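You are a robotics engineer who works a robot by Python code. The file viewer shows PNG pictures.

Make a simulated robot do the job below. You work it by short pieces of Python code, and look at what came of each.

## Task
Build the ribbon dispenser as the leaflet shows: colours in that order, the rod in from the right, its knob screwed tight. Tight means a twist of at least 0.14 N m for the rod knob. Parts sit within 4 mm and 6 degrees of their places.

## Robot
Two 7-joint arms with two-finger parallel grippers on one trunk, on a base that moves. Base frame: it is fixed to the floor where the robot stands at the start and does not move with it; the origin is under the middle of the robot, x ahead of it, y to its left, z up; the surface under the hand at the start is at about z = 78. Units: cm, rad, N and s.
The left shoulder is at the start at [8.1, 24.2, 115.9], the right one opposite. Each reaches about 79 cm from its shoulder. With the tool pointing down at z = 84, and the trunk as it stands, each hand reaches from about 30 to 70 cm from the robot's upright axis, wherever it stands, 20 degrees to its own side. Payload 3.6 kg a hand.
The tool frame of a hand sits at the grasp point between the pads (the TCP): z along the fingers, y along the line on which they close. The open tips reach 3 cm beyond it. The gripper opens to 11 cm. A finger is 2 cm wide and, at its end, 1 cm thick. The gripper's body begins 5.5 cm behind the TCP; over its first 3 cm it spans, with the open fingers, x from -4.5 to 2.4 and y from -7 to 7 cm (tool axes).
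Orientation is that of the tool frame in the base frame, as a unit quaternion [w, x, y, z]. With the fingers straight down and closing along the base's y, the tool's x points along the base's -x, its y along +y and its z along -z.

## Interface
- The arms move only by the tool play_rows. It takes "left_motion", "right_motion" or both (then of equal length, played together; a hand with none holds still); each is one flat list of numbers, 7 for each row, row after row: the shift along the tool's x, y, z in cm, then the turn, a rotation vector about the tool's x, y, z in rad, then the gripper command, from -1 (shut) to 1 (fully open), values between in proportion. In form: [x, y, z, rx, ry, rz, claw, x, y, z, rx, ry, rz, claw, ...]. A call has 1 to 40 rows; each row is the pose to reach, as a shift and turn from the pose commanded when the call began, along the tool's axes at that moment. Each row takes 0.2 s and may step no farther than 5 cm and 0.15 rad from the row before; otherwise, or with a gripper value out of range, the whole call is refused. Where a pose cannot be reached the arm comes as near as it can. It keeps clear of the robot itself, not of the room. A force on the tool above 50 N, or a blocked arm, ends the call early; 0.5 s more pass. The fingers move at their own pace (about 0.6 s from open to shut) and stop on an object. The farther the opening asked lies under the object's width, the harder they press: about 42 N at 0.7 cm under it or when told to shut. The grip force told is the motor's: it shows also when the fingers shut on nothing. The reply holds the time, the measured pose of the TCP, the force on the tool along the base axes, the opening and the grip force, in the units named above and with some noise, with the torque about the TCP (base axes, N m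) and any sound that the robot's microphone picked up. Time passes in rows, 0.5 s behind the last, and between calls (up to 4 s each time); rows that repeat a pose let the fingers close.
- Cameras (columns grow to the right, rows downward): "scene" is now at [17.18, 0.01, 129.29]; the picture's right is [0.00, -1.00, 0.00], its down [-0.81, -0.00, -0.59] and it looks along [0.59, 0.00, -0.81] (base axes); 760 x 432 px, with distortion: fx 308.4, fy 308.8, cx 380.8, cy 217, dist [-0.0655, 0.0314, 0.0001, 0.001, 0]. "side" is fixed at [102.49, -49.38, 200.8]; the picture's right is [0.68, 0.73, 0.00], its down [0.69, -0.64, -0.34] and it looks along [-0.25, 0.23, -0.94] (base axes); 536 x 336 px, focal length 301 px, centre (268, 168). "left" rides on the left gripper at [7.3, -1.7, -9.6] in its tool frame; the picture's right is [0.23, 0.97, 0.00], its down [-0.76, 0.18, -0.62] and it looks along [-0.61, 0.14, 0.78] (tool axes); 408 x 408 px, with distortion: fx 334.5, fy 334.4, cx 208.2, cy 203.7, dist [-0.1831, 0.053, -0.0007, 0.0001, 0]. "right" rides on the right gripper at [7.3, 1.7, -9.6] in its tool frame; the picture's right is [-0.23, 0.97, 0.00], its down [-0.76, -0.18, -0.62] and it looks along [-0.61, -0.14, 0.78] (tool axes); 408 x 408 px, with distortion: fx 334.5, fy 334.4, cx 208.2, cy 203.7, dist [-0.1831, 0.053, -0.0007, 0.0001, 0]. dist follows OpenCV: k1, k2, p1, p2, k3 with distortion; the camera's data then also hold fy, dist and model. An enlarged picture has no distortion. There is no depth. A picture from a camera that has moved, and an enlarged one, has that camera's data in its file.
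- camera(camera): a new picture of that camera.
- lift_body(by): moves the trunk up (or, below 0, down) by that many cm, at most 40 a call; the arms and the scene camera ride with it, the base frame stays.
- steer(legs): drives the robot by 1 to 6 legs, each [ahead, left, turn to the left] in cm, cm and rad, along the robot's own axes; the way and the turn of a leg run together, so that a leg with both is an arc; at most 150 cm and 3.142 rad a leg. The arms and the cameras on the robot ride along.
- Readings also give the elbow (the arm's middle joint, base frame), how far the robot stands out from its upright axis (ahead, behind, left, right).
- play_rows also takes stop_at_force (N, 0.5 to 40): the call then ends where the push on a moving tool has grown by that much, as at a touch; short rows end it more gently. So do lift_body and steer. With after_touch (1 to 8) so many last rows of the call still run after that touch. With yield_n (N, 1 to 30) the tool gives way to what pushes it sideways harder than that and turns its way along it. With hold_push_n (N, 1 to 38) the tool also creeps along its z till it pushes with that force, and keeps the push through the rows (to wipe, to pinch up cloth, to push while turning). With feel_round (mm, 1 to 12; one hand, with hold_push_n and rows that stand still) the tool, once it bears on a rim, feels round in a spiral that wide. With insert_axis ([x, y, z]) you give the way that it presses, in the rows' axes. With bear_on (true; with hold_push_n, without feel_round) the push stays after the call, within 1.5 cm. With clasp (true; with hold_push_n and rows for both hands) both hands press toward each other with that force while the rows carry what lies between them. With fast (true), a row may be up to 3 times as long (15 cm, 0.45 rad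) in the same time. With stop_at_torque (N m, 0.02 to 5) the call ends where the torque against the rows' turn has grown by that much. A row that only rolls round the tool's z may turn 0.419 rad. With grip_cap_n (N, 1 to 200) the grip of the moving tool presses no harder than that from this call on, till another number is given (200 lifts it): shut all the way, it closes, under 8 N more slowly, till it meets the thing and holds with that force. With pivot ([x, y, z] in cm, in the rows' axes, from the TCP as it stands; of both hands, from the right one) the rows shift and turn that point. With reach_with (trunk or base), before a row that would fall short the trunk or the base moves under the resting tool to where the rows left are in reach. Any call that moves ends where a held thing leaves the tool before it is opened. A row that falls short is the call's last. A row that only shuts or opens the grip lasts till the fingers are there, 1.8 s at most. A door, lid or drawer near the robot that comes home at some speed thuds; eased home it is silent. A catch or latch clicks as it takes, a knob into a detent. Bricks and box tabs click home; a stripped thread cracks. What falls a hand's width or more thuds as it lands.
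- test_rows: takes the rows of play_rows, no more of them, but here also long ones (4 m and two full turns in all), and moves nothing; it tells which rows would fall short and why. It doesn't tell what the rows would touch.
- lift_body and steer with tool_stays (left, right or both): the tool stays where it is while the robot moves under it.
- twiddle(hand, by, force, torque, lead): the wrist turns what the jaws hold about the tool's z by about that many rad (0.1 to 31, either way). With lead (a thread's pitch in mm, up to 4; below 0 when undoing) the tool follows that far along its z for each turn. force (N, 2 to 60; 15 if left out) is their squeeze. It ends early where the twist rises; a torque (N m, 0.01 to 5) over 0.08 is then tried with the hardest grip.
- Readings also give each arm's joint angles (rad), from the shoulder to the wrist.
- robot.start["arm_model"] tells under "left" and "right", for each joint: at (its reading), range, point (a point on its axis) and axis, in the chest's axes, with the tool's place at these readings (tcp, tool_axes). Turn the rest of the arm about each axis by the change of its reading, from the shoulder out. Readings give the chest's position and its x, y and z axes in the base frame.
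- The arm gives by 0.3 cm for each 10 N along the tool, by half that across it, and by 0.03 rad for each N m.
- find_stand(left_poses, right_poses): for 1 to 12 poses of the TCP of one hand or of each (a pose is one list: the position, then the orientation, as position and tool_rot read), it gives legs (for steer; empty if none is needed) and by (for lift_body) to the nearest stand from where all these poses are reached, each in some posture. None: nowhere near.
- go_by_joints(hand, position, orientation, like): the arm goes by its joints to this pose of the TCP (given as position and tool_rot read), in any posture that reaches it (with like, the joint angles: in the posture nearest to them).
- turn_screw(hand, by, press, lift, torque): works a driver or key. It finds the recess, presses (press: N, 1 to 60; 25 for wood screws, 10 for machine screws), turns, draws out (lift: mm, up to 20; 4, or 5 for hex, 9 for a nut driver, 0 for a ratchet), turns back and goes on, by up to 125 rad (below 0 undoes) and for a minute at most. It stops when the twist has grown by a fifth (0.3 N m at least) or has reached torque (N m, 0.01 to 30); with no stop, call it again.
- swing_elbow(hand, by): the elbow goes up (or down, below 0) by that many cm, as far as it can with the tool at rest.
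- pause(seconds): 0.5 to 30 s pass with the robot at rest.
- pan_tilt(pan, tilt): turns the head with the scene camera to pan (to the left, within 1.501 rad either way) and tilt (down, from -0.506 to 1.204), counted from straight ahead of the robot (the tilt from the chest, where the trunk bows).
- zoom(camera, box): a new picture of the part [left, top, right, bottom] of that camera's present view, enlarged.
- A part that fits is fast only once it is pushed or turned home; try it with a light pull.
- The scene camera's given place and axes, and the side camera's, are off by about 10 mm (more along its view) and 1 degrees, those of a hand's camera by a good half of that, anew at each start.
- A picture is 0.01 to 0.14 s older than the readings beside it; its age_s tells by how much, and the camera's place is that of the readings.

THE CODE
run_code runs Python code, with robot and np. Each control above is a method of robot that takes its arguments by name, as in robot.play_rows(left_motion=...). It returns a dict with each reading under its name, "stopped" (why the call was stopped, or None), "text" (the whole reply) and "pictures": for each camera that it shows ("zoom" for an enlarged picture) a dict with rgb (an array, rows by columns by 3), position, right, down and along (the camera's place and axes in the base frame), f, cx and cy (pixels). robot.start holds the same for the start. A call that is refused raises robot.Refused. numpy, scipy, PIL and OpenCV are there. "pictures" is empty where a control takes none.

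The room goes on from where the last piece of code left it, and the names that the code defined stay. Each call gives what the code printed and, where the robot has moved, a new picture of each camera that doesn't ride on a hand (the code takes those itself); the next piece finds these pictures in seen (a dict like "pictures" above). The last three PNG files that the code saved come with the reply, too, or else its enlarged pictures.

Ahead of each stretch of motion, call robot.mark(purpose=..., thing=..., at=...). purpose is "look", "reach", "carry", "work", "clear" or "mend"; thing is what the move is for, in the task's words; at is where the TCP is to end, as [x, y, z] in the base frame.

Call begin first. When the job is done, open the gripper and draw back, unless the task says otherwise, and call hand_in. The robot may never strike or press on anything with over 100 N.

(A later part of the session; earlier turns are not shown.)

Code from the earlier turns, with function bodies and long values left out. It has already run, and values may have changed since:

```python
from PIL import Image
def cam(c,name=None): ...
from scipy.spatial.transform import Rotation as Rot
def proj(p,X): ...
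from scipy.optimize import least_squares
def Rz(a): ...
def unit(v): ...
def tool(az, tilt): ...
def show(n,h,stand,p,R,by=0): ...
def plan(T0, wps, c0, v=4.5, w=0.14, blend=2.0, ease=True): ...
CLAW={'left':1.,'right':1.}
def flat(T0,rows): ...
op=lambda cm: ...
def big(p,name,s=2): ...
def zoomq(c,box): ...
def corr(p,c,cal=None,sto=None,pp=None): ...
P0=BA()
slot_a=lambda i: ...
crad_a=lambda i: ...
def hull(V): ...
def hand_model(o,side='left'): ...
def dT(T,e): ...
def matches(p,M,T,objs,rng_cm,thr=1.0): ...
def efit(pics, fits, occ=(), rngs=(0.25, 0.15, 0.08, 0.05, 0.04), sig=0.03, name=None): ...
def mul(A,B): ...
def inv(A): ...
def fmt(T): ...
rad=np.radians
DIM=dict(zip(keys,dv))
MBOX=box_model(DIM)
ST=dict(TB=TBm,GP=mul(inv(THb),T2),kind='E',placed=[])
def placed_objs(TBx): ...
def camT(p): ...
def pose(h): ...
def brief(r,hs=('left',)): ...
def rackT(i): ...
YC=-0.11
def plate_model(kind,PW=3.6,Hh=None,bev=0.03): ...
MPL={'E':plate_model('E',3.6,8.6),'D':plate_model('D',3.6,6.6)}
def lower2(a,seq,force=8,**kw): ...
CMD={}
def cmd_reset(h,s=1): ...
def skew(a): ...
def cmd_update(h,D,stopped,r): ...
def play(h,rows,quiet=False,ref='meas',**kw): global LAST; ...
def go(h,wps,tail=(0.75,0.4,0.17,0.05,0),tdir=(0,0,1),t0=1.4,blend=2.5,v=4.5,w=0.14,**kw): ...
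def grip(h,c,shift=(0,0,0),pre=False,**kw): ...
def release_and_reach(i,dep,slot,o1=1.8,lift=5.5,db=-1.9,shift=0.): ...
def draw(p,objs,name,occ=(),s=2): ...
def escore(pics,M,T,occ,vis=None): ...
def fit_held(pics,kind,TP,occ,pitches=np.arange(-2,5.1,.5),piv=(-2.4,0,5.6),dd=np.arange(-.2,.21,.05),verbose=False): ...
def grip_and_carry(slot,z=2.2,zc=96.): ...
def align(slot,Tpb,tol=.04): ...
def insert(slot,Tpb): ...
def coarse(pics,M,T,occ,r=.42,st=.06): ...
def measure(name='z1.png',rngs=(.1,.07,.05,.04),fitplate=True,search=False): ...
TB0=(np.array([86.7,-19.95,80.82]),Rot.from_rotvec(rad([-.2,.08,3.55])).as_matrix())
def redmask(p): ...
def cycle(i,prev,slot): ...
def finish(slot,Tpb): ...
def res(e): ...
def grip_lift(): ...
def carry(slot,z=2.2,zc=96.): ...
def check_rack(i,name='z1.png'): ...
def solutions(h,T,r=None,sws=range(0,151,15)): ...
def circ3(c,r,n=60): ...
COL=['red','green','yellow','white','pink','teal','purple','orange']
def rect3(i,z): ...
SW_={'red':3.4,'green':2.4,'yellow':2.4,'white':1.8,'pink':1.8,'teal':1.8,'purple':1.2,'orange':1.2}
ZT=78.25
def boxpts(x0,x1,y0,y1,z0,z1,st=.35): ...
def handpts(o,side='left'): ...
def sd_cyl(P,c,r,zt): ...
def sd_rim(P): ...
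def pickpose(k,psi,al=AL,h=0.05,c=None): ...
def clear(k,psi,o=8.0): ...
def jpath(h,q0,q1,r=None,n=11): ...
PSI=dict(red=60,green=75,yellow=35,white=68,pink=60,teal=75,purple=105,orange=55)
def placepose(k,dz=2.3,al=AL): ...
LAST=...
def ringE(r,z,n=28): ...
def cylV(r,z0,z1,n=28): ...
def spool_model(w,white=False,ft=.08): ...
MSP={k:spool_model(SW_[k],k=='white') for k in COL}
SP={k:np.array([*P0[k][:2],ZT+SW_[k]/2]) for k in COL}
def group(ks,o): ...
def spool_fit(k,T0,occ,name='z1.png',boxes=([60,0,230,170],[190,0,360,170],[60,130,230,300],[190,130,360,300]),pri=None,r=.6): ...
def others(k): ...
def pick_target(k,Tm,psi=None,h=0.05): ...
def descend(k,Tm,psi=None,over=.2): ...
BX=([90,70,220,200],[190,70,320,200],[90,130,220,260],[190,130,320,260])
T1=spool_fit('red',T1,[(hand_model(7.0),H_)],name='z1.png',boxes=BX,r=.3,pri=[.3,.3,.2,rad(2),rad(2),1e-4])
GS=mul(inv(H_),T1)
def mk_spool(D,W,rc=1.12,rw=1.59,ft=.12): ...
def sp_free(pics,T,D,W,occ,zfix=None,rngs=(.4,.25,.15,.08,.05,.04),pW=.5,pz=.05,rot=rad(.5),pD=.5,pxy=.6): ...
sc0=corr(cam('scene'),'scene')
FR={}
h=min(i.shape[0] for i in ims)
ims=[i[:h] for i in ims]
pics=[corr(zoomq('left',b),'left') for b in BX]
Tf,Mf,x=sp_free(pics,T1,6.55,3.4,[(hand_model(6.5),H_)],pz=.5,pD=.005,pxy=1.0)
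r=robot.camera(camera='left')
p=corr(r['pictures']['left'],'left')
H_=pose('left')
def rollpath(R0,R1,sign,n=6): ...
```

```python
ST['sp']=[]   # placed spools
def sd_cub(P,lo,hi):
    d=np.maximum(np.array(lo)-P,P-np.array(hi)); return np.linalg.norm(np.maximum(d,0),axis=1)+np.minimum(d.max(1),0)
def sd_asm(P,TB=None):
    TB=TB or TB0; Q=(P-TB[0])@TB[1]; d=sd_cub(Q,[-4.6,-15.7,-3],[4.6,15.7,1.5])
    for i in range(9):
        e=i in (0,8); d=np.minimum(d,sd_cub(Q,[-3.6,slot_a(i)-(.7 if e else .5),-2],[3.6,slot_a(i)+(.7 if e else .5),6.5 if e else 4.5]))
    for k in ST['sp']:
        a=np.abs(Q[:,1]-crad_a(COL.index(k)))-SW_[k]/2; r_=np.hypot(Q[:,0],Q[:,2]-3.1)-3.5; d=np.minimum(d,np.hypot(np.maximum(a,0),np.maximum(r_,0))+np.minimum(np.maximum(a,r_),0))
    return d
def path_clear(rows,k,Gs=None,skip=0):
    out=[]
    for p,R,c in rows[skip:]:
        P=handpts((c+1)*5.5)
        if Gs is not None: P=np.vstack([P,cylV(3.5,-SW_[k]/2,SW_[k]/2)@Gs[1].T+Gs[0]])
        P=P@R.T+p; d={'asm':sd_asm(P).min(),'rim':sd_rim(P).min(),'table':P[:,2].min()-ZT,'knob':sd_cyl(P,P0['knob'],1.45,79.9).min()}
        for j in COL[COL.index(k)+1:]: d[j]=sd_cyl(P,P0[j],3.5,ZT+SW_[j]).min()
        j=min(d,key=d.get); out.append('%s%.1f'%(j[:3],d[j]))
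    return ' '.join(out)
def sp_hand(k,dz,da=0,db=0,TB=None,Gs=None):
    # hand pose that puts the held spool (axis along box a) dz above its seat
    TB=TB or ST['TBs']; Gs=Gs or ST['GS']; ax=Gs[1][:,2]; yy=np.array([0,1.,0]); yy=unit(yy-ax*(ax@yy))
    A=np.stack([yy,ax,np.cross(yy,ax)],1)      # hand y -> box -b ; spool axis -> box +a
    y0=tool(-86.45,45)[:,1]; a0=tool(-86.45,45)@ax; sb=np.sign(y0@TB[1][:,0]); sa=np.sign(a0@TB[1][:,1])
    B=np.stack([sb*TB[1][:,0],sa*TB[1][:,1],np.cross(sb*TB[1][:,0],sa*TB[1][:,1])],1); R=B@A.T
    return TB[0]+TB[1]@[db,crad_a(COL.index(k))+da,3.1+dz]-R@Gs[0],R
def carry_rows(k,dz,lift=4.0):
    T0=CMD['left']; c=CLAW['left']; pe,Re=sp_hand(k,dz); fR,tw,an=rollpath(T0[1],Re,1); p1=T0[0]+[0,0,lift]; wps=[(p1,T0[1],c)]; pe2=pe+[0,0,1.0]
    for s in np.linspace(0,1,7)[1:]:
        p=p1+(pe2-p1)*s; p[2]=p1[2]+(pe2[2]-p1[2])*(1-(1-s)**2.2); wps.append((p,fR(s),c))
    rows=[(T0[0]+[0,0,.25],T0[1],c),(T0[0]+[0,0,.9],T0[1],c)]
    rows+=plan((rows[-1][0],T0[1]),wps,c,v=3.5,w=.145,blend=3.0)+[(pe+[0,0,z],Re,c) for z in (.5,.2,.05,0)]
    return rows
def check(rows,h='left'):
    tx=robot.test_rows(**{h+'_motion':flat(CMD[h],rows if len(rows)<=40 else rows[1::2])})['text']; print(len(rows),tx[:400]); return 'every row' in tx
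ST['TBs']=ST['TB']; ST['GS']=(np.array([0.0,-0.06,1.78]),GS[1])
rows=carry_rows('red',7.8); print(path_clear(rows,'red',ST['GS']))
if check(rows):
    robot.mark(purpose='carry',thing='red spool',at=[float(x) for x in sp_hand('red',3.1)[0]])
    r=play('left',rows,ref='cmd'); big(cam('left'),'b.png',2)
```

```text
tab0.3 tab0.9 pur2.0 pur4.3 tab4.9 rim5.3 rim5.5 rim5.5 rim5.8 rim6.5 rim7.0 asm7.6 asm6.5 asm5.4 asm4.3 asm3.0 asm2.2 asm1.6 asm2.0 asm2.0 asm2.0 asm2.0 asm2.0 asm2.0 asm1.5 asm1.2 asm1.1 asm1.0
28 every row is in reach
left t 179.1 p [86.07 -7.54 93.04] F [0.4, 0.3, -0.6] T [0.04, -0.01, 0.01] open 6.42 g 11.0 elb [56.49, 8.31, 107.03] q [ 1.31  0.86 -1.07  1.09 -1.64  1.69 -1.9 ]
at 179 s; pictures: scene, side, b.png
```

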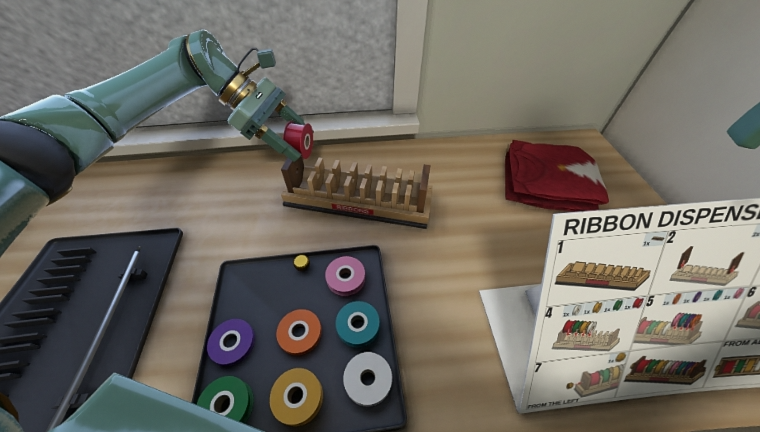

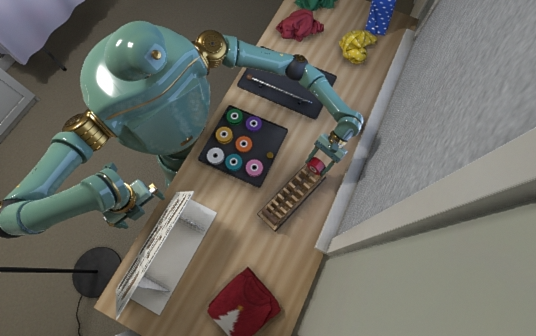

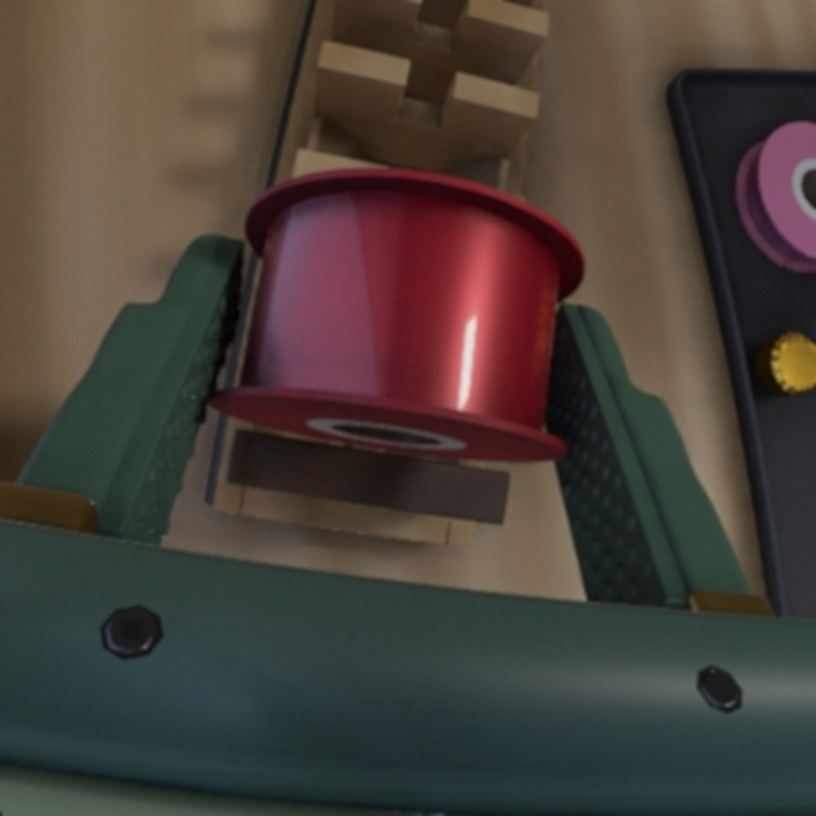

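```python
def held_model(k,s,ft=.15,W=None):
    W=W or SW_[k]; E=[]
    for sg in (1,-1):
        for r_ in (1.1,1.6,3.5): E+=ringE(r_,sg*W/2)
        E+=ringE(3.5,sg*(W/2-ft))
    S_=np.array([1,s,1.]); H=[hull(cylV(3.47,W/2-ft+.01,W/2-.01)*S_),hull(cylV(3.47,-W/2+.01,-W/2+ft-.01)*S_),hull(cylV(3.05,-W/2+.01,W/2-.01)*S_)]
    return dict(H=H,E=np.array(E)*S_)
def align_y(Gs):
    ax=Gs[1][:,2]; yy=unit(np.array([0,1.,0])-ax*ax[1]); return (Gs[0],np.stack([np.cross(yy,ax),yy,ax],1))
def merged(objs):
    H=[];E=[]
    for M,T in objs:
        E.append(M['E']@T[1].T+T[0])
        for h in M['H']: n=h[:,:3]@T[1].T; H.append(np.c_[n,h[:,3]-n@T[0]])
    return dict(H=H,E=np.vstack(E))
I3=(np.zeros(3),np.eye(3)); MASM=merged([(MBOX,I3)]+placed_objs(I3))
RS=np.array([[1,0,0],[0,0,1],[0,-1,0.]])
def seat(k): return (np.array([0,crad_a(COL.index(k)),3.1]),RS)
def measure(k,name='z1.png',r=.6,boxes=None):
    H_=pose('left'); o=LAST['left_opening']; Mh=held_model(k,min(1,(o+.05)/7)); occ=[(hand_model(o),H_)]
    pics=[corr(zoomq('left',b),'left') for b in BX]; Ts=mul(H_,align_y(ST['GS']))
    Ts,=efit(pics,[(Mh,Ts,[.3,.1,.2,rad(2),rad(3),1e-4])],occ=occ,rngs=(.12,.08,.05,.04)); Gs=mul(inv(H_),Ts); print('in hand',np.round(Gs[0],2),'axis',np.round(Gs[1][:,2],3))
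    pics=[corr(zoomq('left',b),'left') for b in (boxes or ([110,0,210,100],[190,0,290,100],[100,70,200,170],[200,70,300,170],[90,180,200,290],[180,180,290,290]))]
    occ2=occ+[(Mh,Ts)]+[(MSP[j],mul(ST['TBs'],seat(j))) for j in ST['sp']]
    TB=coarse(pics,MASM,ST['TBs'],occ2,r=r,st=.1) if r else ST['TBs']
    TB,=efit(pics,[(MASM,TB,[.5,.5,.3,rad(.3),rad(.3),rad(1)])],occ=occ2,rngs=(.2,.12,.08,.05,.04))
    i=COL.index(k); po=placed_objs(TB); idx=[[x[1] for x in ST['placed']].index(j) for j in (i,i+1)]
    Tp=efit(pics,[(po[j][0],po[j][1],[.05,.08,.02,rad(.05),rad(.05),rad(.3)]) for j in idx],occ=occ2+[(MBOX,TB)]+[po[j] for j in range(9) if j not in idx],rngs=(.08,.05,.04))
    rel_=mul(inv(TB),Ts); ax=rel_[1][:,2]*np.sign(rel_[1][1,2])
    print('TB',fmt(TB)); print('spool in box: b %.2f da %.2f dz %.2f  yaw %.1f lean %.1f'%(rel_[0][0],rel_[0][1]-crad_a(i),rel_[0][2]-3.1,-np.degrees(ax[0]),np.degrees(ax[2])))
    if name: draw(corr(zoomq('left',[50,0,370,320]),'left'),[(Mh,Ts),(MASM,TB)],name,occ=occ+occ2[2:])
    return H_,Gs,TB
ST['GS']=align_y(ST['GS'])
H_,Gs,TB=measure('red')
big(zoomq('scene',[255,100,345,190]),'a.png',2)
```

```text
fit 0 n 269 med 0.014 shift [-0.01 -0.01 -0.  ] rot [-1.19 -0.33  0.  ]
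in hand [ 0.01 -0.07  1.77] axis [-0.7   0.02 -0.71]
 coarse [1979.3    0.2    0.2]
 fit 0 n 703 med 0.009 shift [-0.07 -0.14 -0.2 ] rot [ 0.14  0.19 -0.19]
 fit 0 n 92 med 0.016 shift [ 0.02 -0.01  0.05] rot [0.   0.   0.01]
 fit 1 n 0 med 0.000 shift [0. 0. 0.] rot [0. 0. 0.]
TB [ 86.52 -19.86  80.73] rot [0.   0.33 3.52]
spool in box: b 0.37 da 0.08 dz 7.92  yaw 1.5 lean 0.4
at 179 s; pictures: z1.png, a.png
```

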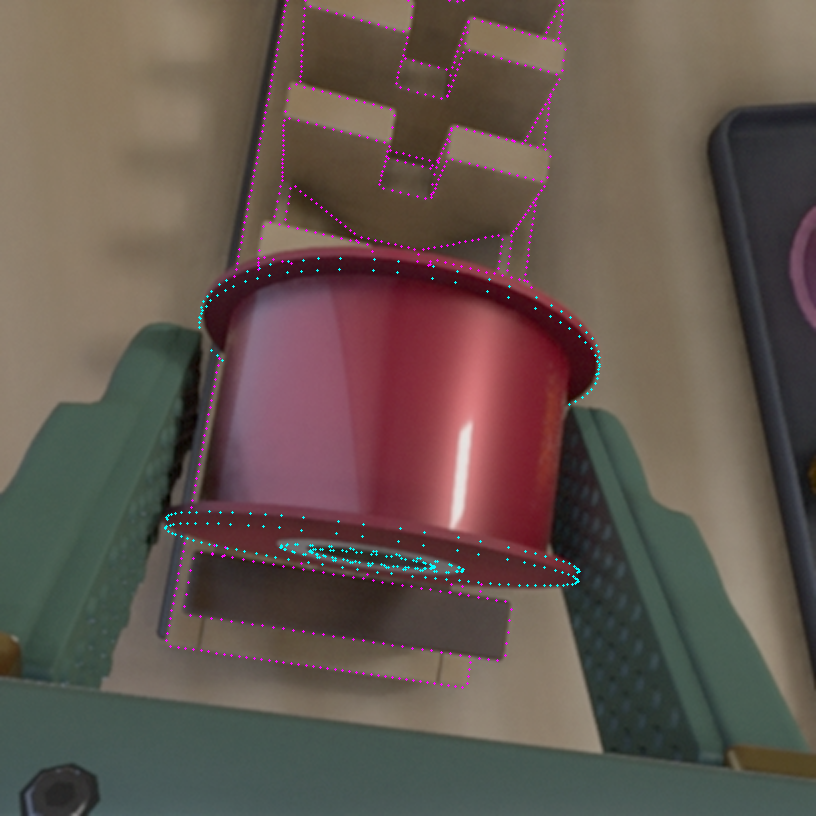

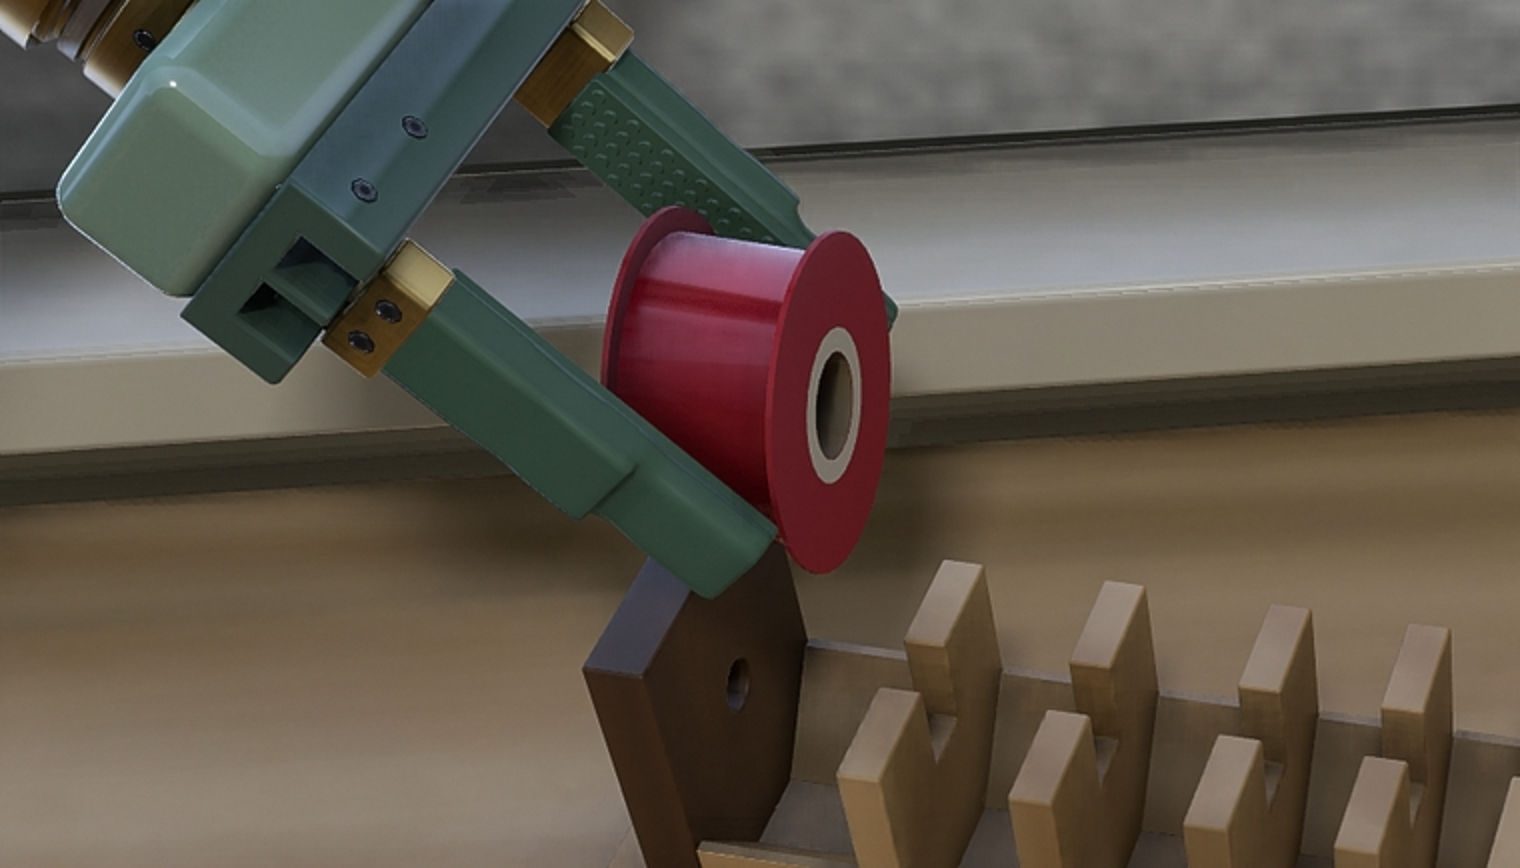

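```python
def held_model2(W,S_,ft=.15):
    E=[]
    for sg in (1,-1):
        for r_ in (1.1,1.6,3.5): E+=ringE(r_,sg*W/2)
        E+=ringE(3.5,sg*(W/2-ft))
    H=[hull(cylV(3.47,W/2-ft+.01,W/2-.01)*S_),hull(cylV(3.47,-W/2+.01,-W/2+ft-.01)*S_),hull(cylV(3.05,-W/2+.01,W/2-.01)*S_)]
    return dict(H=H,E=np.array(E)*S_)
def held_fit(k,pics,T,S0,occ,rngs=(.1,.07,.05,.04,.04),ft=.15,ps=(.03,.02,.03),pp=(.3,.1,.2,rad(2),rad(3))):
    x=np.r_[np.zeros(5),S0]; x0=x.copy(); pri=np.r_[pp,ps]; TT=lambda x:dT(T,np.r_[x[:5],0])
    for rg in rngs:
        M=held_model2(SW_[k],x[5:],ft); Tc=TT(x); xc=x.copy(); ms=[(p,matches(p,M,Tc,[(M,Tc)]+list(occ),rg)) for p in pics]; ms=[(p,m) for p,m in ms if m is not None and len(m['X'])]
        def res(x):
            Tx=TT(x); return np.concatenate([(x-x0)/pri*2]+[((proj(p,(m['X']*x[5:]/xc[5:])@Tx[1].T+Tx[0])-m['uv'])*m['n']).sum(1)/m['ppc']/.03*m['w'] for p,m in ms])
        s=least_squares(res,x,loss='cauchy',f_scale=max(1,rg/.09),x_scale=pri); x=s.x
    print(' held n',len(s.fun)-8,'med %.3f cost %.0f'%(np.median(np.abs(s.fun[8:]))*.03,s.cost),'shift',np.round(x[:3],2),'rot',np.round(np.degrees(x[3:5]),1),'scale',np.round(x[5:],3))
    return TT(x),held_model2(SW_[k],x[5:],ft),x[5:]
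H_=pose('left'); occ=[(hand_model(6.42),H_)]; pics=[corr(zoomq('left',b),'left') for b in BX]
for S0,dzz in (((1.04,.925,1.04),-.06),((1.0,.925,1.04),-.06),((1.04,.925,1.0),0)):
  for ft in (.12,.2):
    Ts,Mh,S_=held_fit('red',pics,dT(mul(H_,align_y(ST['GS'])),np.array([0,0,dzz,0,0,0])),np.array(S0),occ,ft=ft); G_=mul(inv(H_),Ts); print(S0,ft,np.round(G_[0],2),np.round(G_[1][:,2],3))
Ts,Mh,S_=held_fit('red',pics,dT(mul(H_,align_y(ST['GS'])),np.array([0,0,-.06,0,0,0])),np.array((1.04,.925,1.04)),occ)
draw(corr(zoomq('left',[100,60,310,270]),'left'),[(Mh,Ts)],'z1.png',occ=occ,s=3)
```

```text
held n 302 med 0.012 cost 37 shift [ 0.09 -0.03  0.02] rot [-0.1 -0.5] scale [1.05 0.92 1.03]
(1.04, 0.925, 1.04) 0.12 [-0.04 -0.09  1.87] [-0.7   0.   -0.71]
 held n 307 med 0.007 cost 31 shift [-0.01 -0.   -0.02] rot [-0.3 -2. ] scale [0.95 0.93 1.04]
(1.04, 0.925, 1.04) 0.2 [ 0.06 -0.07  1.83] [-0.68  0.01 -0.73]
 held n 287 med 0.011 cost 31 shift [ 0.12 -0.03  0.02] rot [-0.1 -0.3] scale [1.06 0.92 1.03]
(1.0, 0.925, 1.04) 0.12 [-0.06 -0.09  1.9 ] [-0.71  0.   -0.71]
 held n 312 med 0.010 cost 33 shift [-0.01 -0.   -0.02] rot [-0.3 -1.8] scale [0.95 0.93 1.04]
(1.0, 0.925, 1.04) 0.2 [ 0.06 -0.06  1.83] [-0.69  0.01 -0.73]
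 held n 250 med 0.013 cost 36 shift [-0.06  0.01 -0.02] rot [-0.8 -1.7] scale [0.93 0.92 1.02]
(1.04, 0.925, 1.0) 0.12 [ 0.06 -0.05  1.76] [-0.69  0.02 -0.73]
 held n 278 med 0.008 cost 26 shift [-0.02 -0.   -0.02] rot [-0.3 -2. ] scale [0.94 0.92 1.01]
(1.04, 0.925, 1.0) 0.2 [ 0.03 -0.06  1.78] [-0.68  0.01 -0.73]
 held n 348 med 0.006 cost 15 shift [ 0.06 -0.02 -0.01] rot [-0.  -1.9] scale [1.   0.93 1.03]
at 179 s; pictures: z1.png
```

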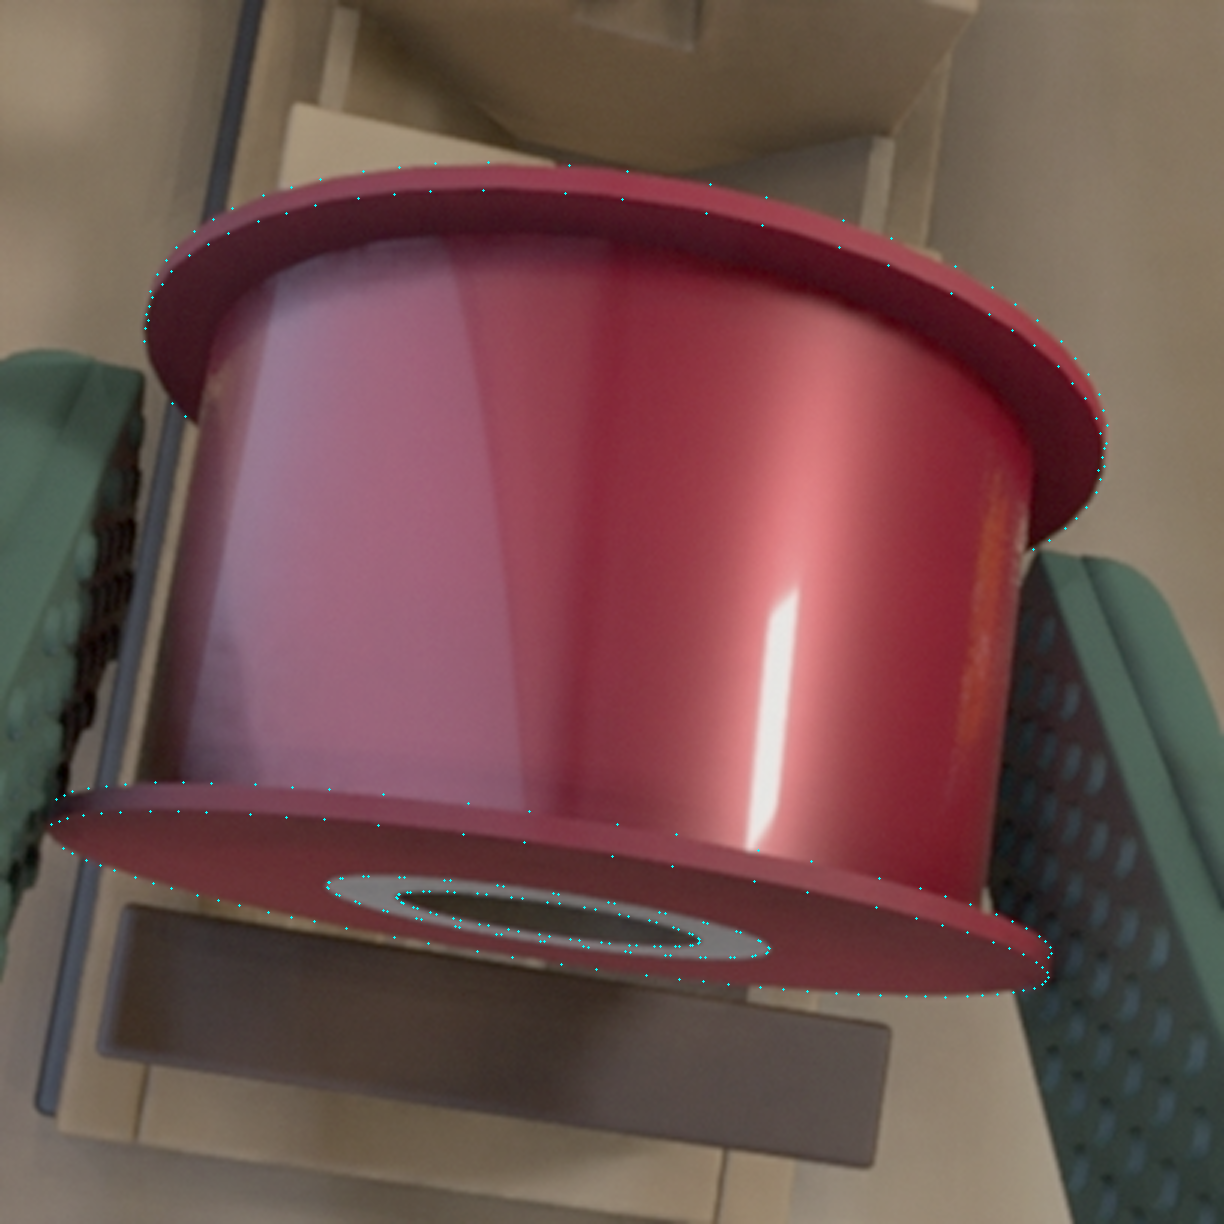

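```python
Gs=mul(inv(H_),Ts); ST['GS']=Gs; ST['TBs']=TB
def inbox(k,TB,Ts):
    rel_=mul(inv(TB),Ts); ax=rel_[1][:,2]*np.sign(rel_[1][1,2]); print('spool in box: b %.2f da %.2f dz %.2f  yaw %.1f lean %.1f'%(rel_[0][0],rel_[0][1]-crad_a(COL.index(k)),rel_[0][2]-3.1,-np.degrees(ax[0]),np.degrees(ax[2]))); return rel_[0][2]-3.1
dz0=inbox('red',TB,Ts)
def lower(k,H_,dz0,dz1,da=0,fstop=3):
    X=mul(CMD['left'],inv(H_)); c=CLAW['left']; zs=[dz0-.15,dz0-.4]+list(np.linspace(dz0-.4,dz1+.3,int(np.ceil((dz0-.7-dz1)/.48))+1)[1:])+[dz1+.08,dz1]
    rows=[(*mul(X,sp_hand(k,z,da)),c) for z in zs]
    P=handpts(LAST['left_opening']); Te=sp_hand(k,dz1,da); print('finger clearance %.2f'%sd_asm(P@Te[1].T+Te[0],ST['TBs']).min())
    robot.mark(purpose='carry',thing=k+' spool',at=[float(x) for x in rows[-1][0]])
    return play('left',rows,ref='cmd',stop_at_force=fstop)
r=lower('red',H_,dz0,3.3)
big(cam('left'),'b.png',2); big(zoomq('scene',[255,120,345,200]),'a.png',2)
```

```text
spool in box: b 0.38 da 0.02 dz 7.85  yaw 0.3 lean 2.0
finger clearance 0.22
left t 181.9 p [85.73 -7.53 88.42] F [0.0, 0.7, 0.0] T [-0.03, -0.04, -0.01] open 6.42 g 10.5 elb [56.2, 7.41, 105.12] q [ 1.23  0.83 -1.06  1.02 -1.59  1.63 -1.99]
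at 182 s; pictures: scene, side, b.png, a.png
```

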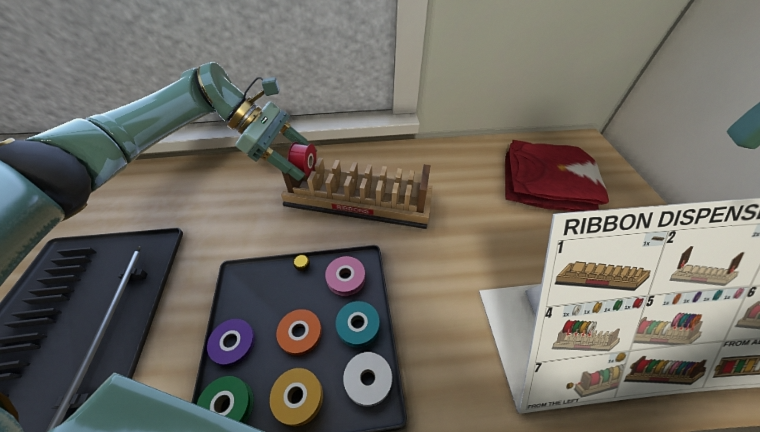

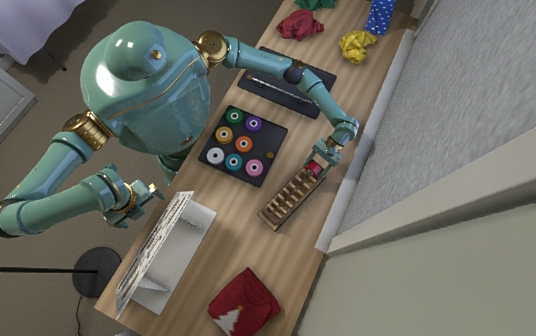

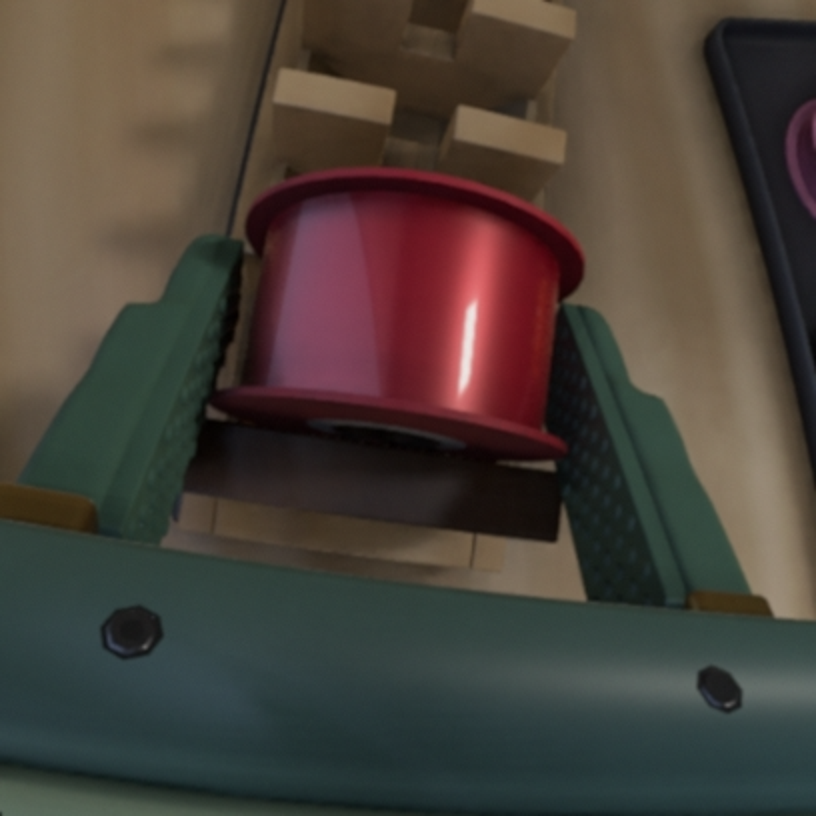

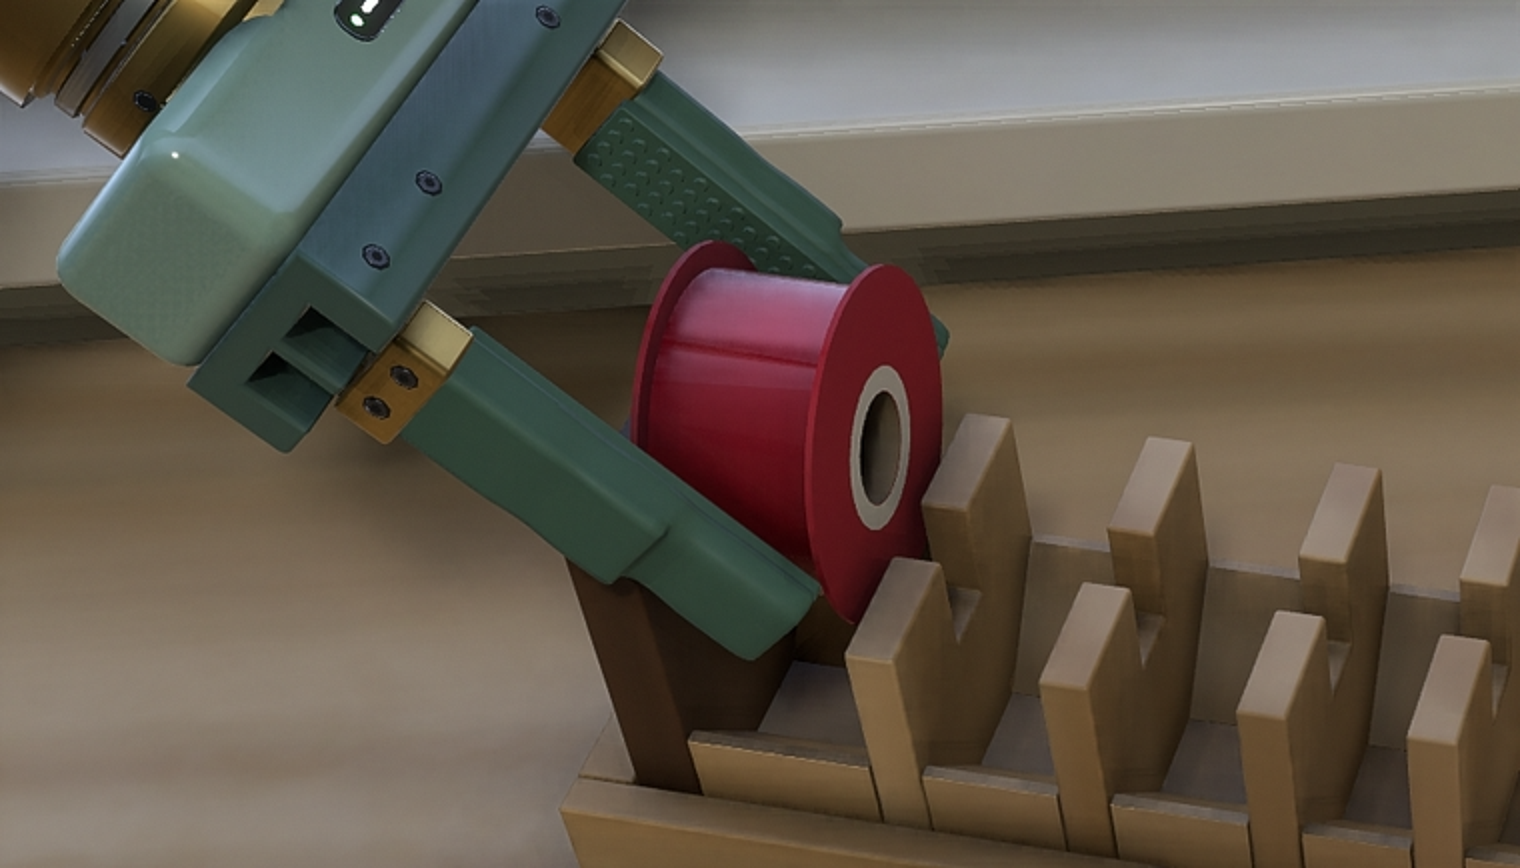

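```python
def release(k,o=8.1):
    robot.mark(purpose='clear',thing=k+' spool',at=[float(x) for x in CMD['left'][0]])
    T=CMD['left']; r=play('left',[(*T,op(7.2)),(*T,op(o))],ref='cmd'); ST['sp'].append(k); return r
r=release('red')
big(cam('left'),'b.png',2); big(zoomq('scene',[255,120,345,200]),'a.png',2)
st=LAST['robot x, y, heading']
for psi in (45,55,65,75,85,95,105):
    print('green',psi,clear('green',psi,8.1)); show(' ', 'left',st,*pickpose('green',psi))
```

```text
left t 182.8 p [85.7  -7.43 88.32] F [-0.4, -0.2, -0.1] T [-0.01, 0.03, 0.02] open 8.11 g 0.0 elb [56.13, 7.78, 105.21] q [ 1.23  0.83 -1.06  1.02 -1.59  1.64 -1.99]
green 45 (np.float64(-0.2816303326556735), 'rim')
               | m0.22 d30 sw75 q[ 0.3  1.4 -1.   2.3  2.1 -1.3 -1.4] | m0.22 d30 sw75 q[ 0.3  1.4 -1.   2.3 -1.8  1.3  1. ]
green 55 (np.float64(-0.19024620868045972), 'rim')
               | m0.20 d29 sw60 q[ 1.4  1.5 -2.1  2.3  2.1 -1.  -1.5] | m0.20 d29 sw60 q[ 1.4  1.5 -2.1  2.3 -1.6  1.   1.2]
green 65 (np.float64(0.06911597852602469), 'rim')
               | m0.17 d29 sw30 q[-0.9  2.  -0.1  2.3  2.5 -0.4 -2. ] | m0.17 d29 sw15 q[-1.   2.2 -0.2  2.3  0.1  0.3  0.1]
green 75 (np.float64(0.45566410401356167), 'rim')
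               | m0.14 d28 sw30 q[-0.8  1.9 -0.3  2.4  2.4 -0.3 -2. ] | m0.14 d28 sw15 q[-0.9  2.1 -0.3  2.4  0.3  0.2 -0.1]
green 85 (np.float64(0.17230913716467455), 'rim')
               | m0.11 d27 sw0 q[-1.   2.2 -0.3  2.4 -1.8 -0.4  2.4] | m0.11 d27 sw0 q[-1.   2.2 -0.3  2.4  1.2  0.4 -1. ]
green 95 (np.float64(-0.0014718625761531712), 'rim')
               | m0.08 d26 sw0 q[-0.9  2.  -0.4  2.4 -1.6 -0.4  2.2] | m0.08 d26 sw0 q[-0.9  2.  -0.4  2.4  1.3  0.4 -1.2]
green 105 (np.float64(-0.1021867167983217), 'rim')
               | m0.05 d26 sw0 q[-0.9  1.9 -0.5  2.5 -1.4 -0.5  2. ] | m0.05 d26 sw0 q[-0.9  1.9 -0.5  2.5  1.5  0.5 -1.3]
at 183 s; pictures: scene, side, b.png, a.png
```

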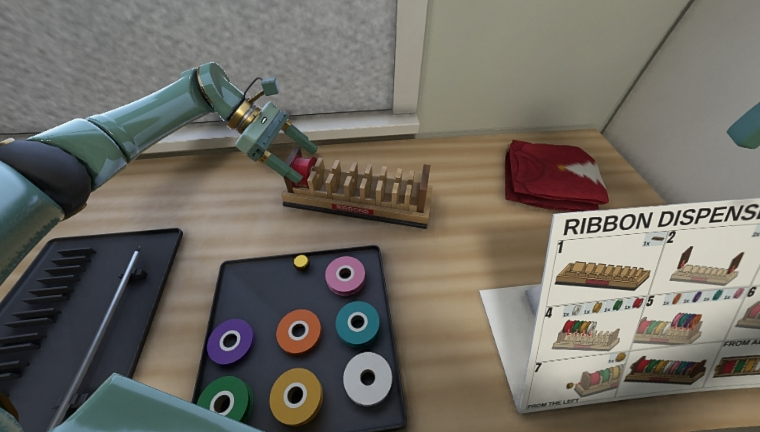

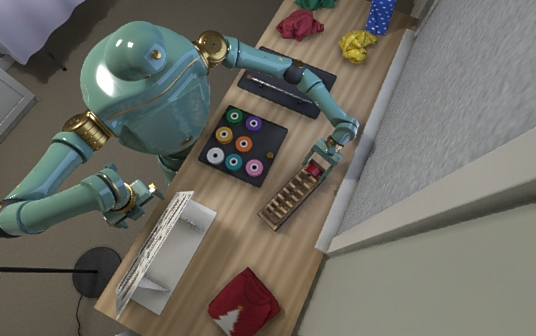

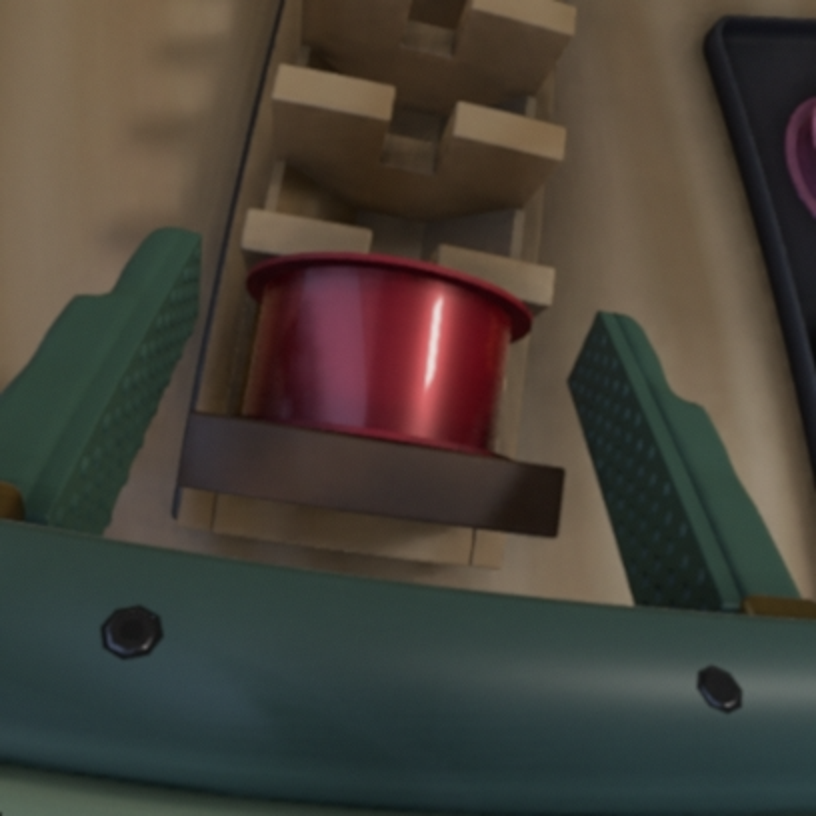

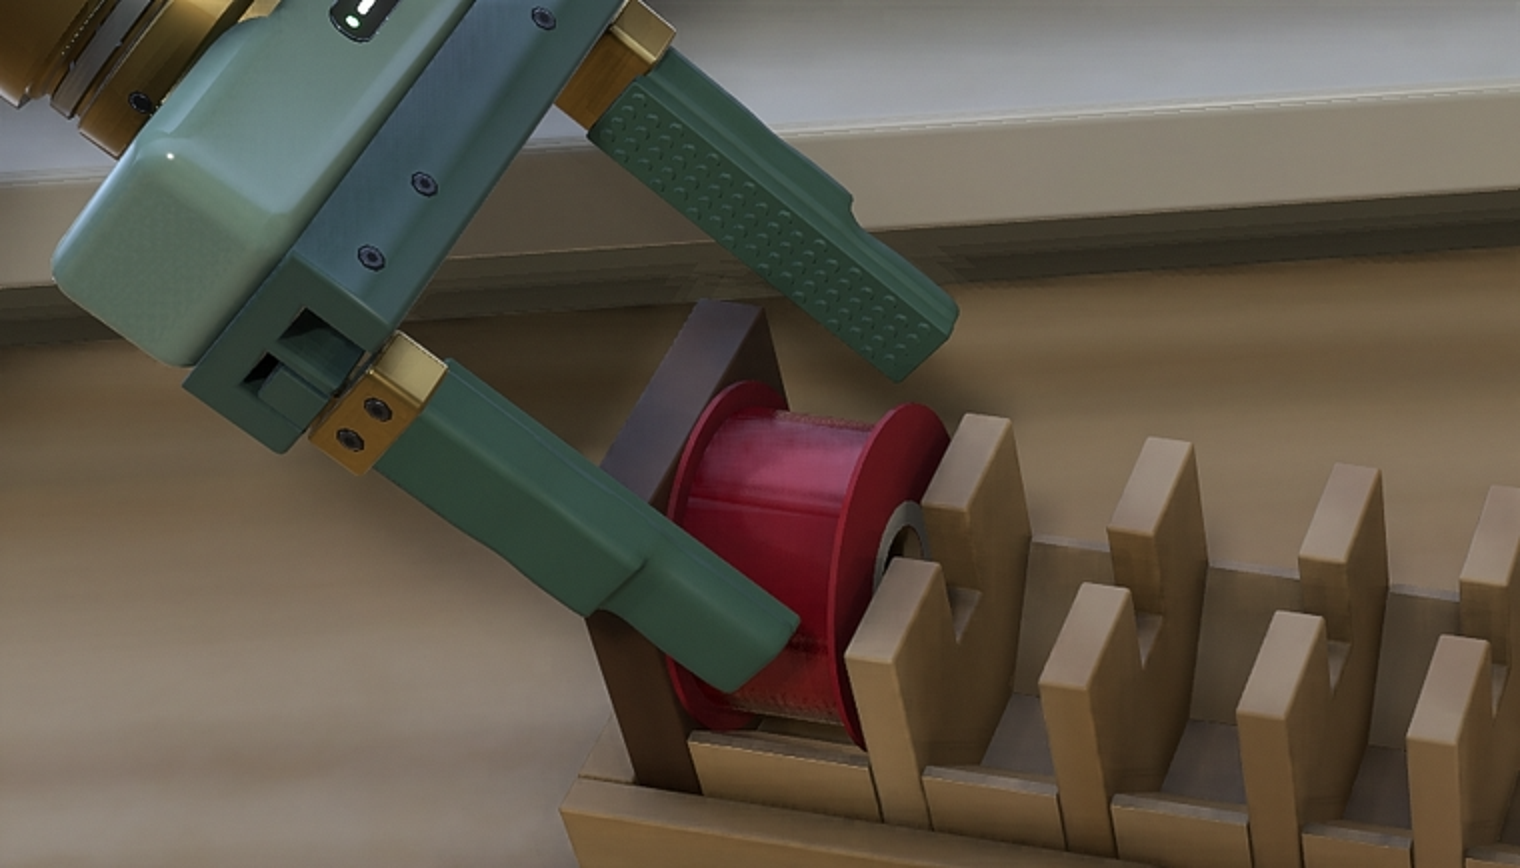

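```python
def seat_check(k):
    H_=pose('left'); occ=[(hand_model(LAST['left_opening']),H_)]
    pics=[corr(zoomq('left',b),'left') for b in ([110,0,210,100],[190,0,290,100],[100,70,200,170],[200,70,300,170],[90,150,200,260],[180,150,290,260])]
    oth=[(MSP[j],mul(ST['TBs'],seat(j))) for j in ST['sp']]
    TB=coarse(pics,MASM,ST['TBs'],occ+oth,r=.3,st=.1)
    TB,=efit(pics,[(MASM,TB,[.5,.5,.3,rad(.3),rad(.3),rad(1)])],occ=occ+oth,rngs=(.15,.08,.05,.04))
    Ts,=efit(pics,[(held_model2(SW_[k]+.1,np.ones(3)),mul(TB,seat(k)),[.3,.3,.15,rad(1),rad(1),1e-4])],occ=occ+[(MASM,TB)],rngs=(.15,.1,.06,.04)); inbox(k,TB,Ts); print(fmt(TB))
seat_check('red')
for psi in (60,68,75):
    print(psi,[round(clear('green',psi,o)[0],2) for o in (7.6,7.8,8.1)]); solutions('left',pickpose('green',psi))
```

```text
coarse [2545.35    0.     -0.1 ]
 fit 0 n 693 med 0.010 shift [-0.02  0.06  0.04] rot [ 0.13 -0.08  0.  ]
 fit 0 n 153 med 0.007 shift [-0.02  0.07  0.07] rot [1.28 0.01 0.  ]
spool in box: b -0.02 da 0.07 dz -0.07  yaw -0.0 lean 1.3
[ 86.52 -19.91  80.79] rot [0.13 0.25 3.52]
60 [np.float64(0.05), np.float64(-0.03), np.float64(-0.04)]
0 [-1.02  2.49 -0.23  2.35 -2.21 -0.44  2.75] 0.07 [ 59.   6. 121.]
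0 [-1.02  2.49 -0.23  2.35  0.71  0.44 -0.61] 0.07 [ 59.   6. 121.]
15 [-0.96  2.27 -0.16  2.35 -0.03  0.31  0.14] 0.17 [ 55.  11. 121.]
30 [-0.91  2.03 -0.08  2.35  2.48 -0.42 -2.05] 0.17 [ 49.  15. 119.]
30 [-0.91  2.03 -0.08  2.35 -0.87  0.42  0.88] 0.17 [ 49.  15. 119.]
45 [-0.9   1.8   0.03  2.35  2.17 -0.66 -1.66] 0.17 [ 44.  17. 116.]
45 [-0.9   1.8   0.03  2.35 -1.31  0.66  1.14] 0.17 [ 44.  17. 116.]
60 [ 0.63  1.55 -1.38  2.35  2.07 -0.93 -1.45] 0.17 [ 38.  18. 112.]
60 [ 0.63  1.55 -1.38  2.35 -1.57  0.93  1.2 ] 0.17 [ 38.  18. 112.]
75 [-0.61  1.33 -0.02  2.35  2.04 -1.23 -1.3 ] 0.17 [ 33.  17. 108.]
75 [-0.61  1.33 -0.02  2.35 -1.78  1.23  1.16] 0.17 [ 33.  17. 108.]
90 [-0.59  1.1   0.08  2.35  2.06 -1.54 -1.17] 0.17 [ 28.  15. 103.]
90 [-0.59  1.1   0.08  2.35 -1.98  1.54  1.07] 0.17 [ 28.  15. 103.]
105 [-0.54  0.87  0.16  2.35  2.12 -1.87 -1.02] 0.17 [25. 11. 98.]
105 [-0.54  0.87  0.16  2.35 -2.21  1.87  0.93] 0.17 [25. 11. 98.]
120 [-0.48  0.64  0.24  2.35  2.24 -2.24 -0.84] 0.17 [23.  7. 94.]
120 [-0.48  0.64  0.24  2.35 -2.5   2.24  0.7 ] 0.17 [23.  7. 94.]
135 [-0.41  0.42  0.32  2.35  2.55 -2.76 -0.48] 0.1 [22.  1. 90.]
68 [np.float64(0.3), np.float64(0.26), np.float64(0.22)]
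0 [-1.01  2.4  -0.27  2.37 -2.07 -0.43  2.65] 0.14 [ 58.   8. 121.]
0 [-1.01  2.4  -0.27  2.37  0.85  0.43 -0.71] 0.14 [ 58.   8. 121.]
15 [-0.92  2.17 -0.22  2.37  0.12  0.27  0.05] 0.14 [ 52.  13. 120.]
30 [-0.82  1.94 -0.19  2.37  2.45 -0.36 -2.02] 0.14 [ 47.  16. 119.]
30 [-0.82  1.94 -0.19  2.37 -0.88  0.36  0.94] 0.14 [ 47.  16. 119.]
45 [-0.61  1.71 -0.28  2.37  2.12 -0.61 -1.61] 0.14 [ 41.  18. 116.]
45 [-0.61  1.71 -0.28  2.37 -1.34  0.61  1.22] 0.14 [ 41.  18. 116.]
60 [-1.15  1.47  0.38  2.37  2.02 -0.89 -1.41] 0.0 [ 35.  18. 112.]
60 [-1.15  1.47  0.38  2.37 -1.59  0.89  1.27] 0.0 [ 35.  18. 112.]
75 [-0.83  1.25  0.19  2.37  1.99 -1.18 -1.27] 0.14 [ 30.  17. 108.]
75 [-0.83  1.25  0.19  2.37 -1.79  1.18  1.23] 0.14 [ 30.  17. 108.]
90 [-0.73  1.02  0.21  2.37  2.02 -1.49 -1.14] 0.14 [ 25.  14. 103.]
90 [-0.73  1.02  0.21  2.37 -1.99  1.49  1.13] 0.14 [ 25.  14. 103.]
105 [-0.64  0.79  0.26  2.37  2.08 -1.82 -1.01] 0.14 [22. 10. 98.]
105 [-0.64  0.79  0.26  2.37 -2.21  1.82  0.99] 0.14 [22. 10. 98.]
120 [-0.55  0.56  0.32  2.37  2.19 -2.19 -0.84] 0.14 [21.  5. 94.]
120 [-0.55  0.56  0.32  2.37 -2.48  2.19  0.77] 0.14 [21.  5. 94.]
135 [-0.46  0.35  0.4   2.37  2.45 -2.66 -0.54] 0.14 [20. -1. 90.]
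75 [np.float64(0.59), np.float64(0.54), np.float64(0.46)]
0 [-0.99  2.31 -0.31  2.39 -1.95 -0.43  2.54] 0.12 [ 56.  10. 121.]
0 [-0.99  2.31 -0.31  2.39  0.97  0.43 -0.82] 0.12 [ 56.  10. 121.]
15 [-0.88  2.09 -0.28  2.39  0.28  0.23 -0.08] 0.12 [ 50.  14. 120.]
30 [-0.7   1.86 -0.34  2.39  2.4  -0.31 -1.97] 0.12 [ 44.  17. 118.]
30 [-0.7   1.86 -0.34  2.39 -0.9   0.31  1.01] 0.12 [ 44.  17. 118.]
45 [ 0.06  1.66 -0.96  2.39  2.06 -0.56 -1.55] 0.12 [ 38.  18. 116.]
45 [ 0.06  1.66 -0.96  2.39 -1.37  0.56  1.3 ] 0.12 [ 38.  18. 116.]
75 [-0.95  1.16  0.29  2.39  1.95 -1.14 -1.23] 0.12 [ 27.  16. 108.]
75 [-0.95  1.16  0.29  2.39 -1.81  1.14  1.28] 0.12 [ 27.  16. 108.]
90 [-0.81  0.93  0.29  2.39  1.98 -1.45 -1.12] 0.12 [ 22.  13. 103.]
90 [-0.81  0.93  0.29  2.39 -2.    1.45  1.18] 0.12 [ 22.  13. 103.]
105 [-0.71  0.71  0.33  2.39  2.04 -1.78 -1.  ] 0.12 [20.  8. 98.]
105 [-0.71  0.71  0.33  2.39 -2.21  1.78  1.04] 0.12 [20.  8. 98.]
120 [-0.61  0.49  0.39  2.39  2.15 -2.14 -0.84] 0.12 [18.  3. 94.]
120 [-0.61  0.49  0.39  2.39 -2.47  2.14  0.82] 0.12 [18.  3. 94.]
135 [-0.5   0.28  0.47  2.39  2.37 -2.59 -0.58] 0.12 [19. -3. 90.]
at 183 s; pictures: 776_zoom.png, 777_zoom.png, 778_zoom.png
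```

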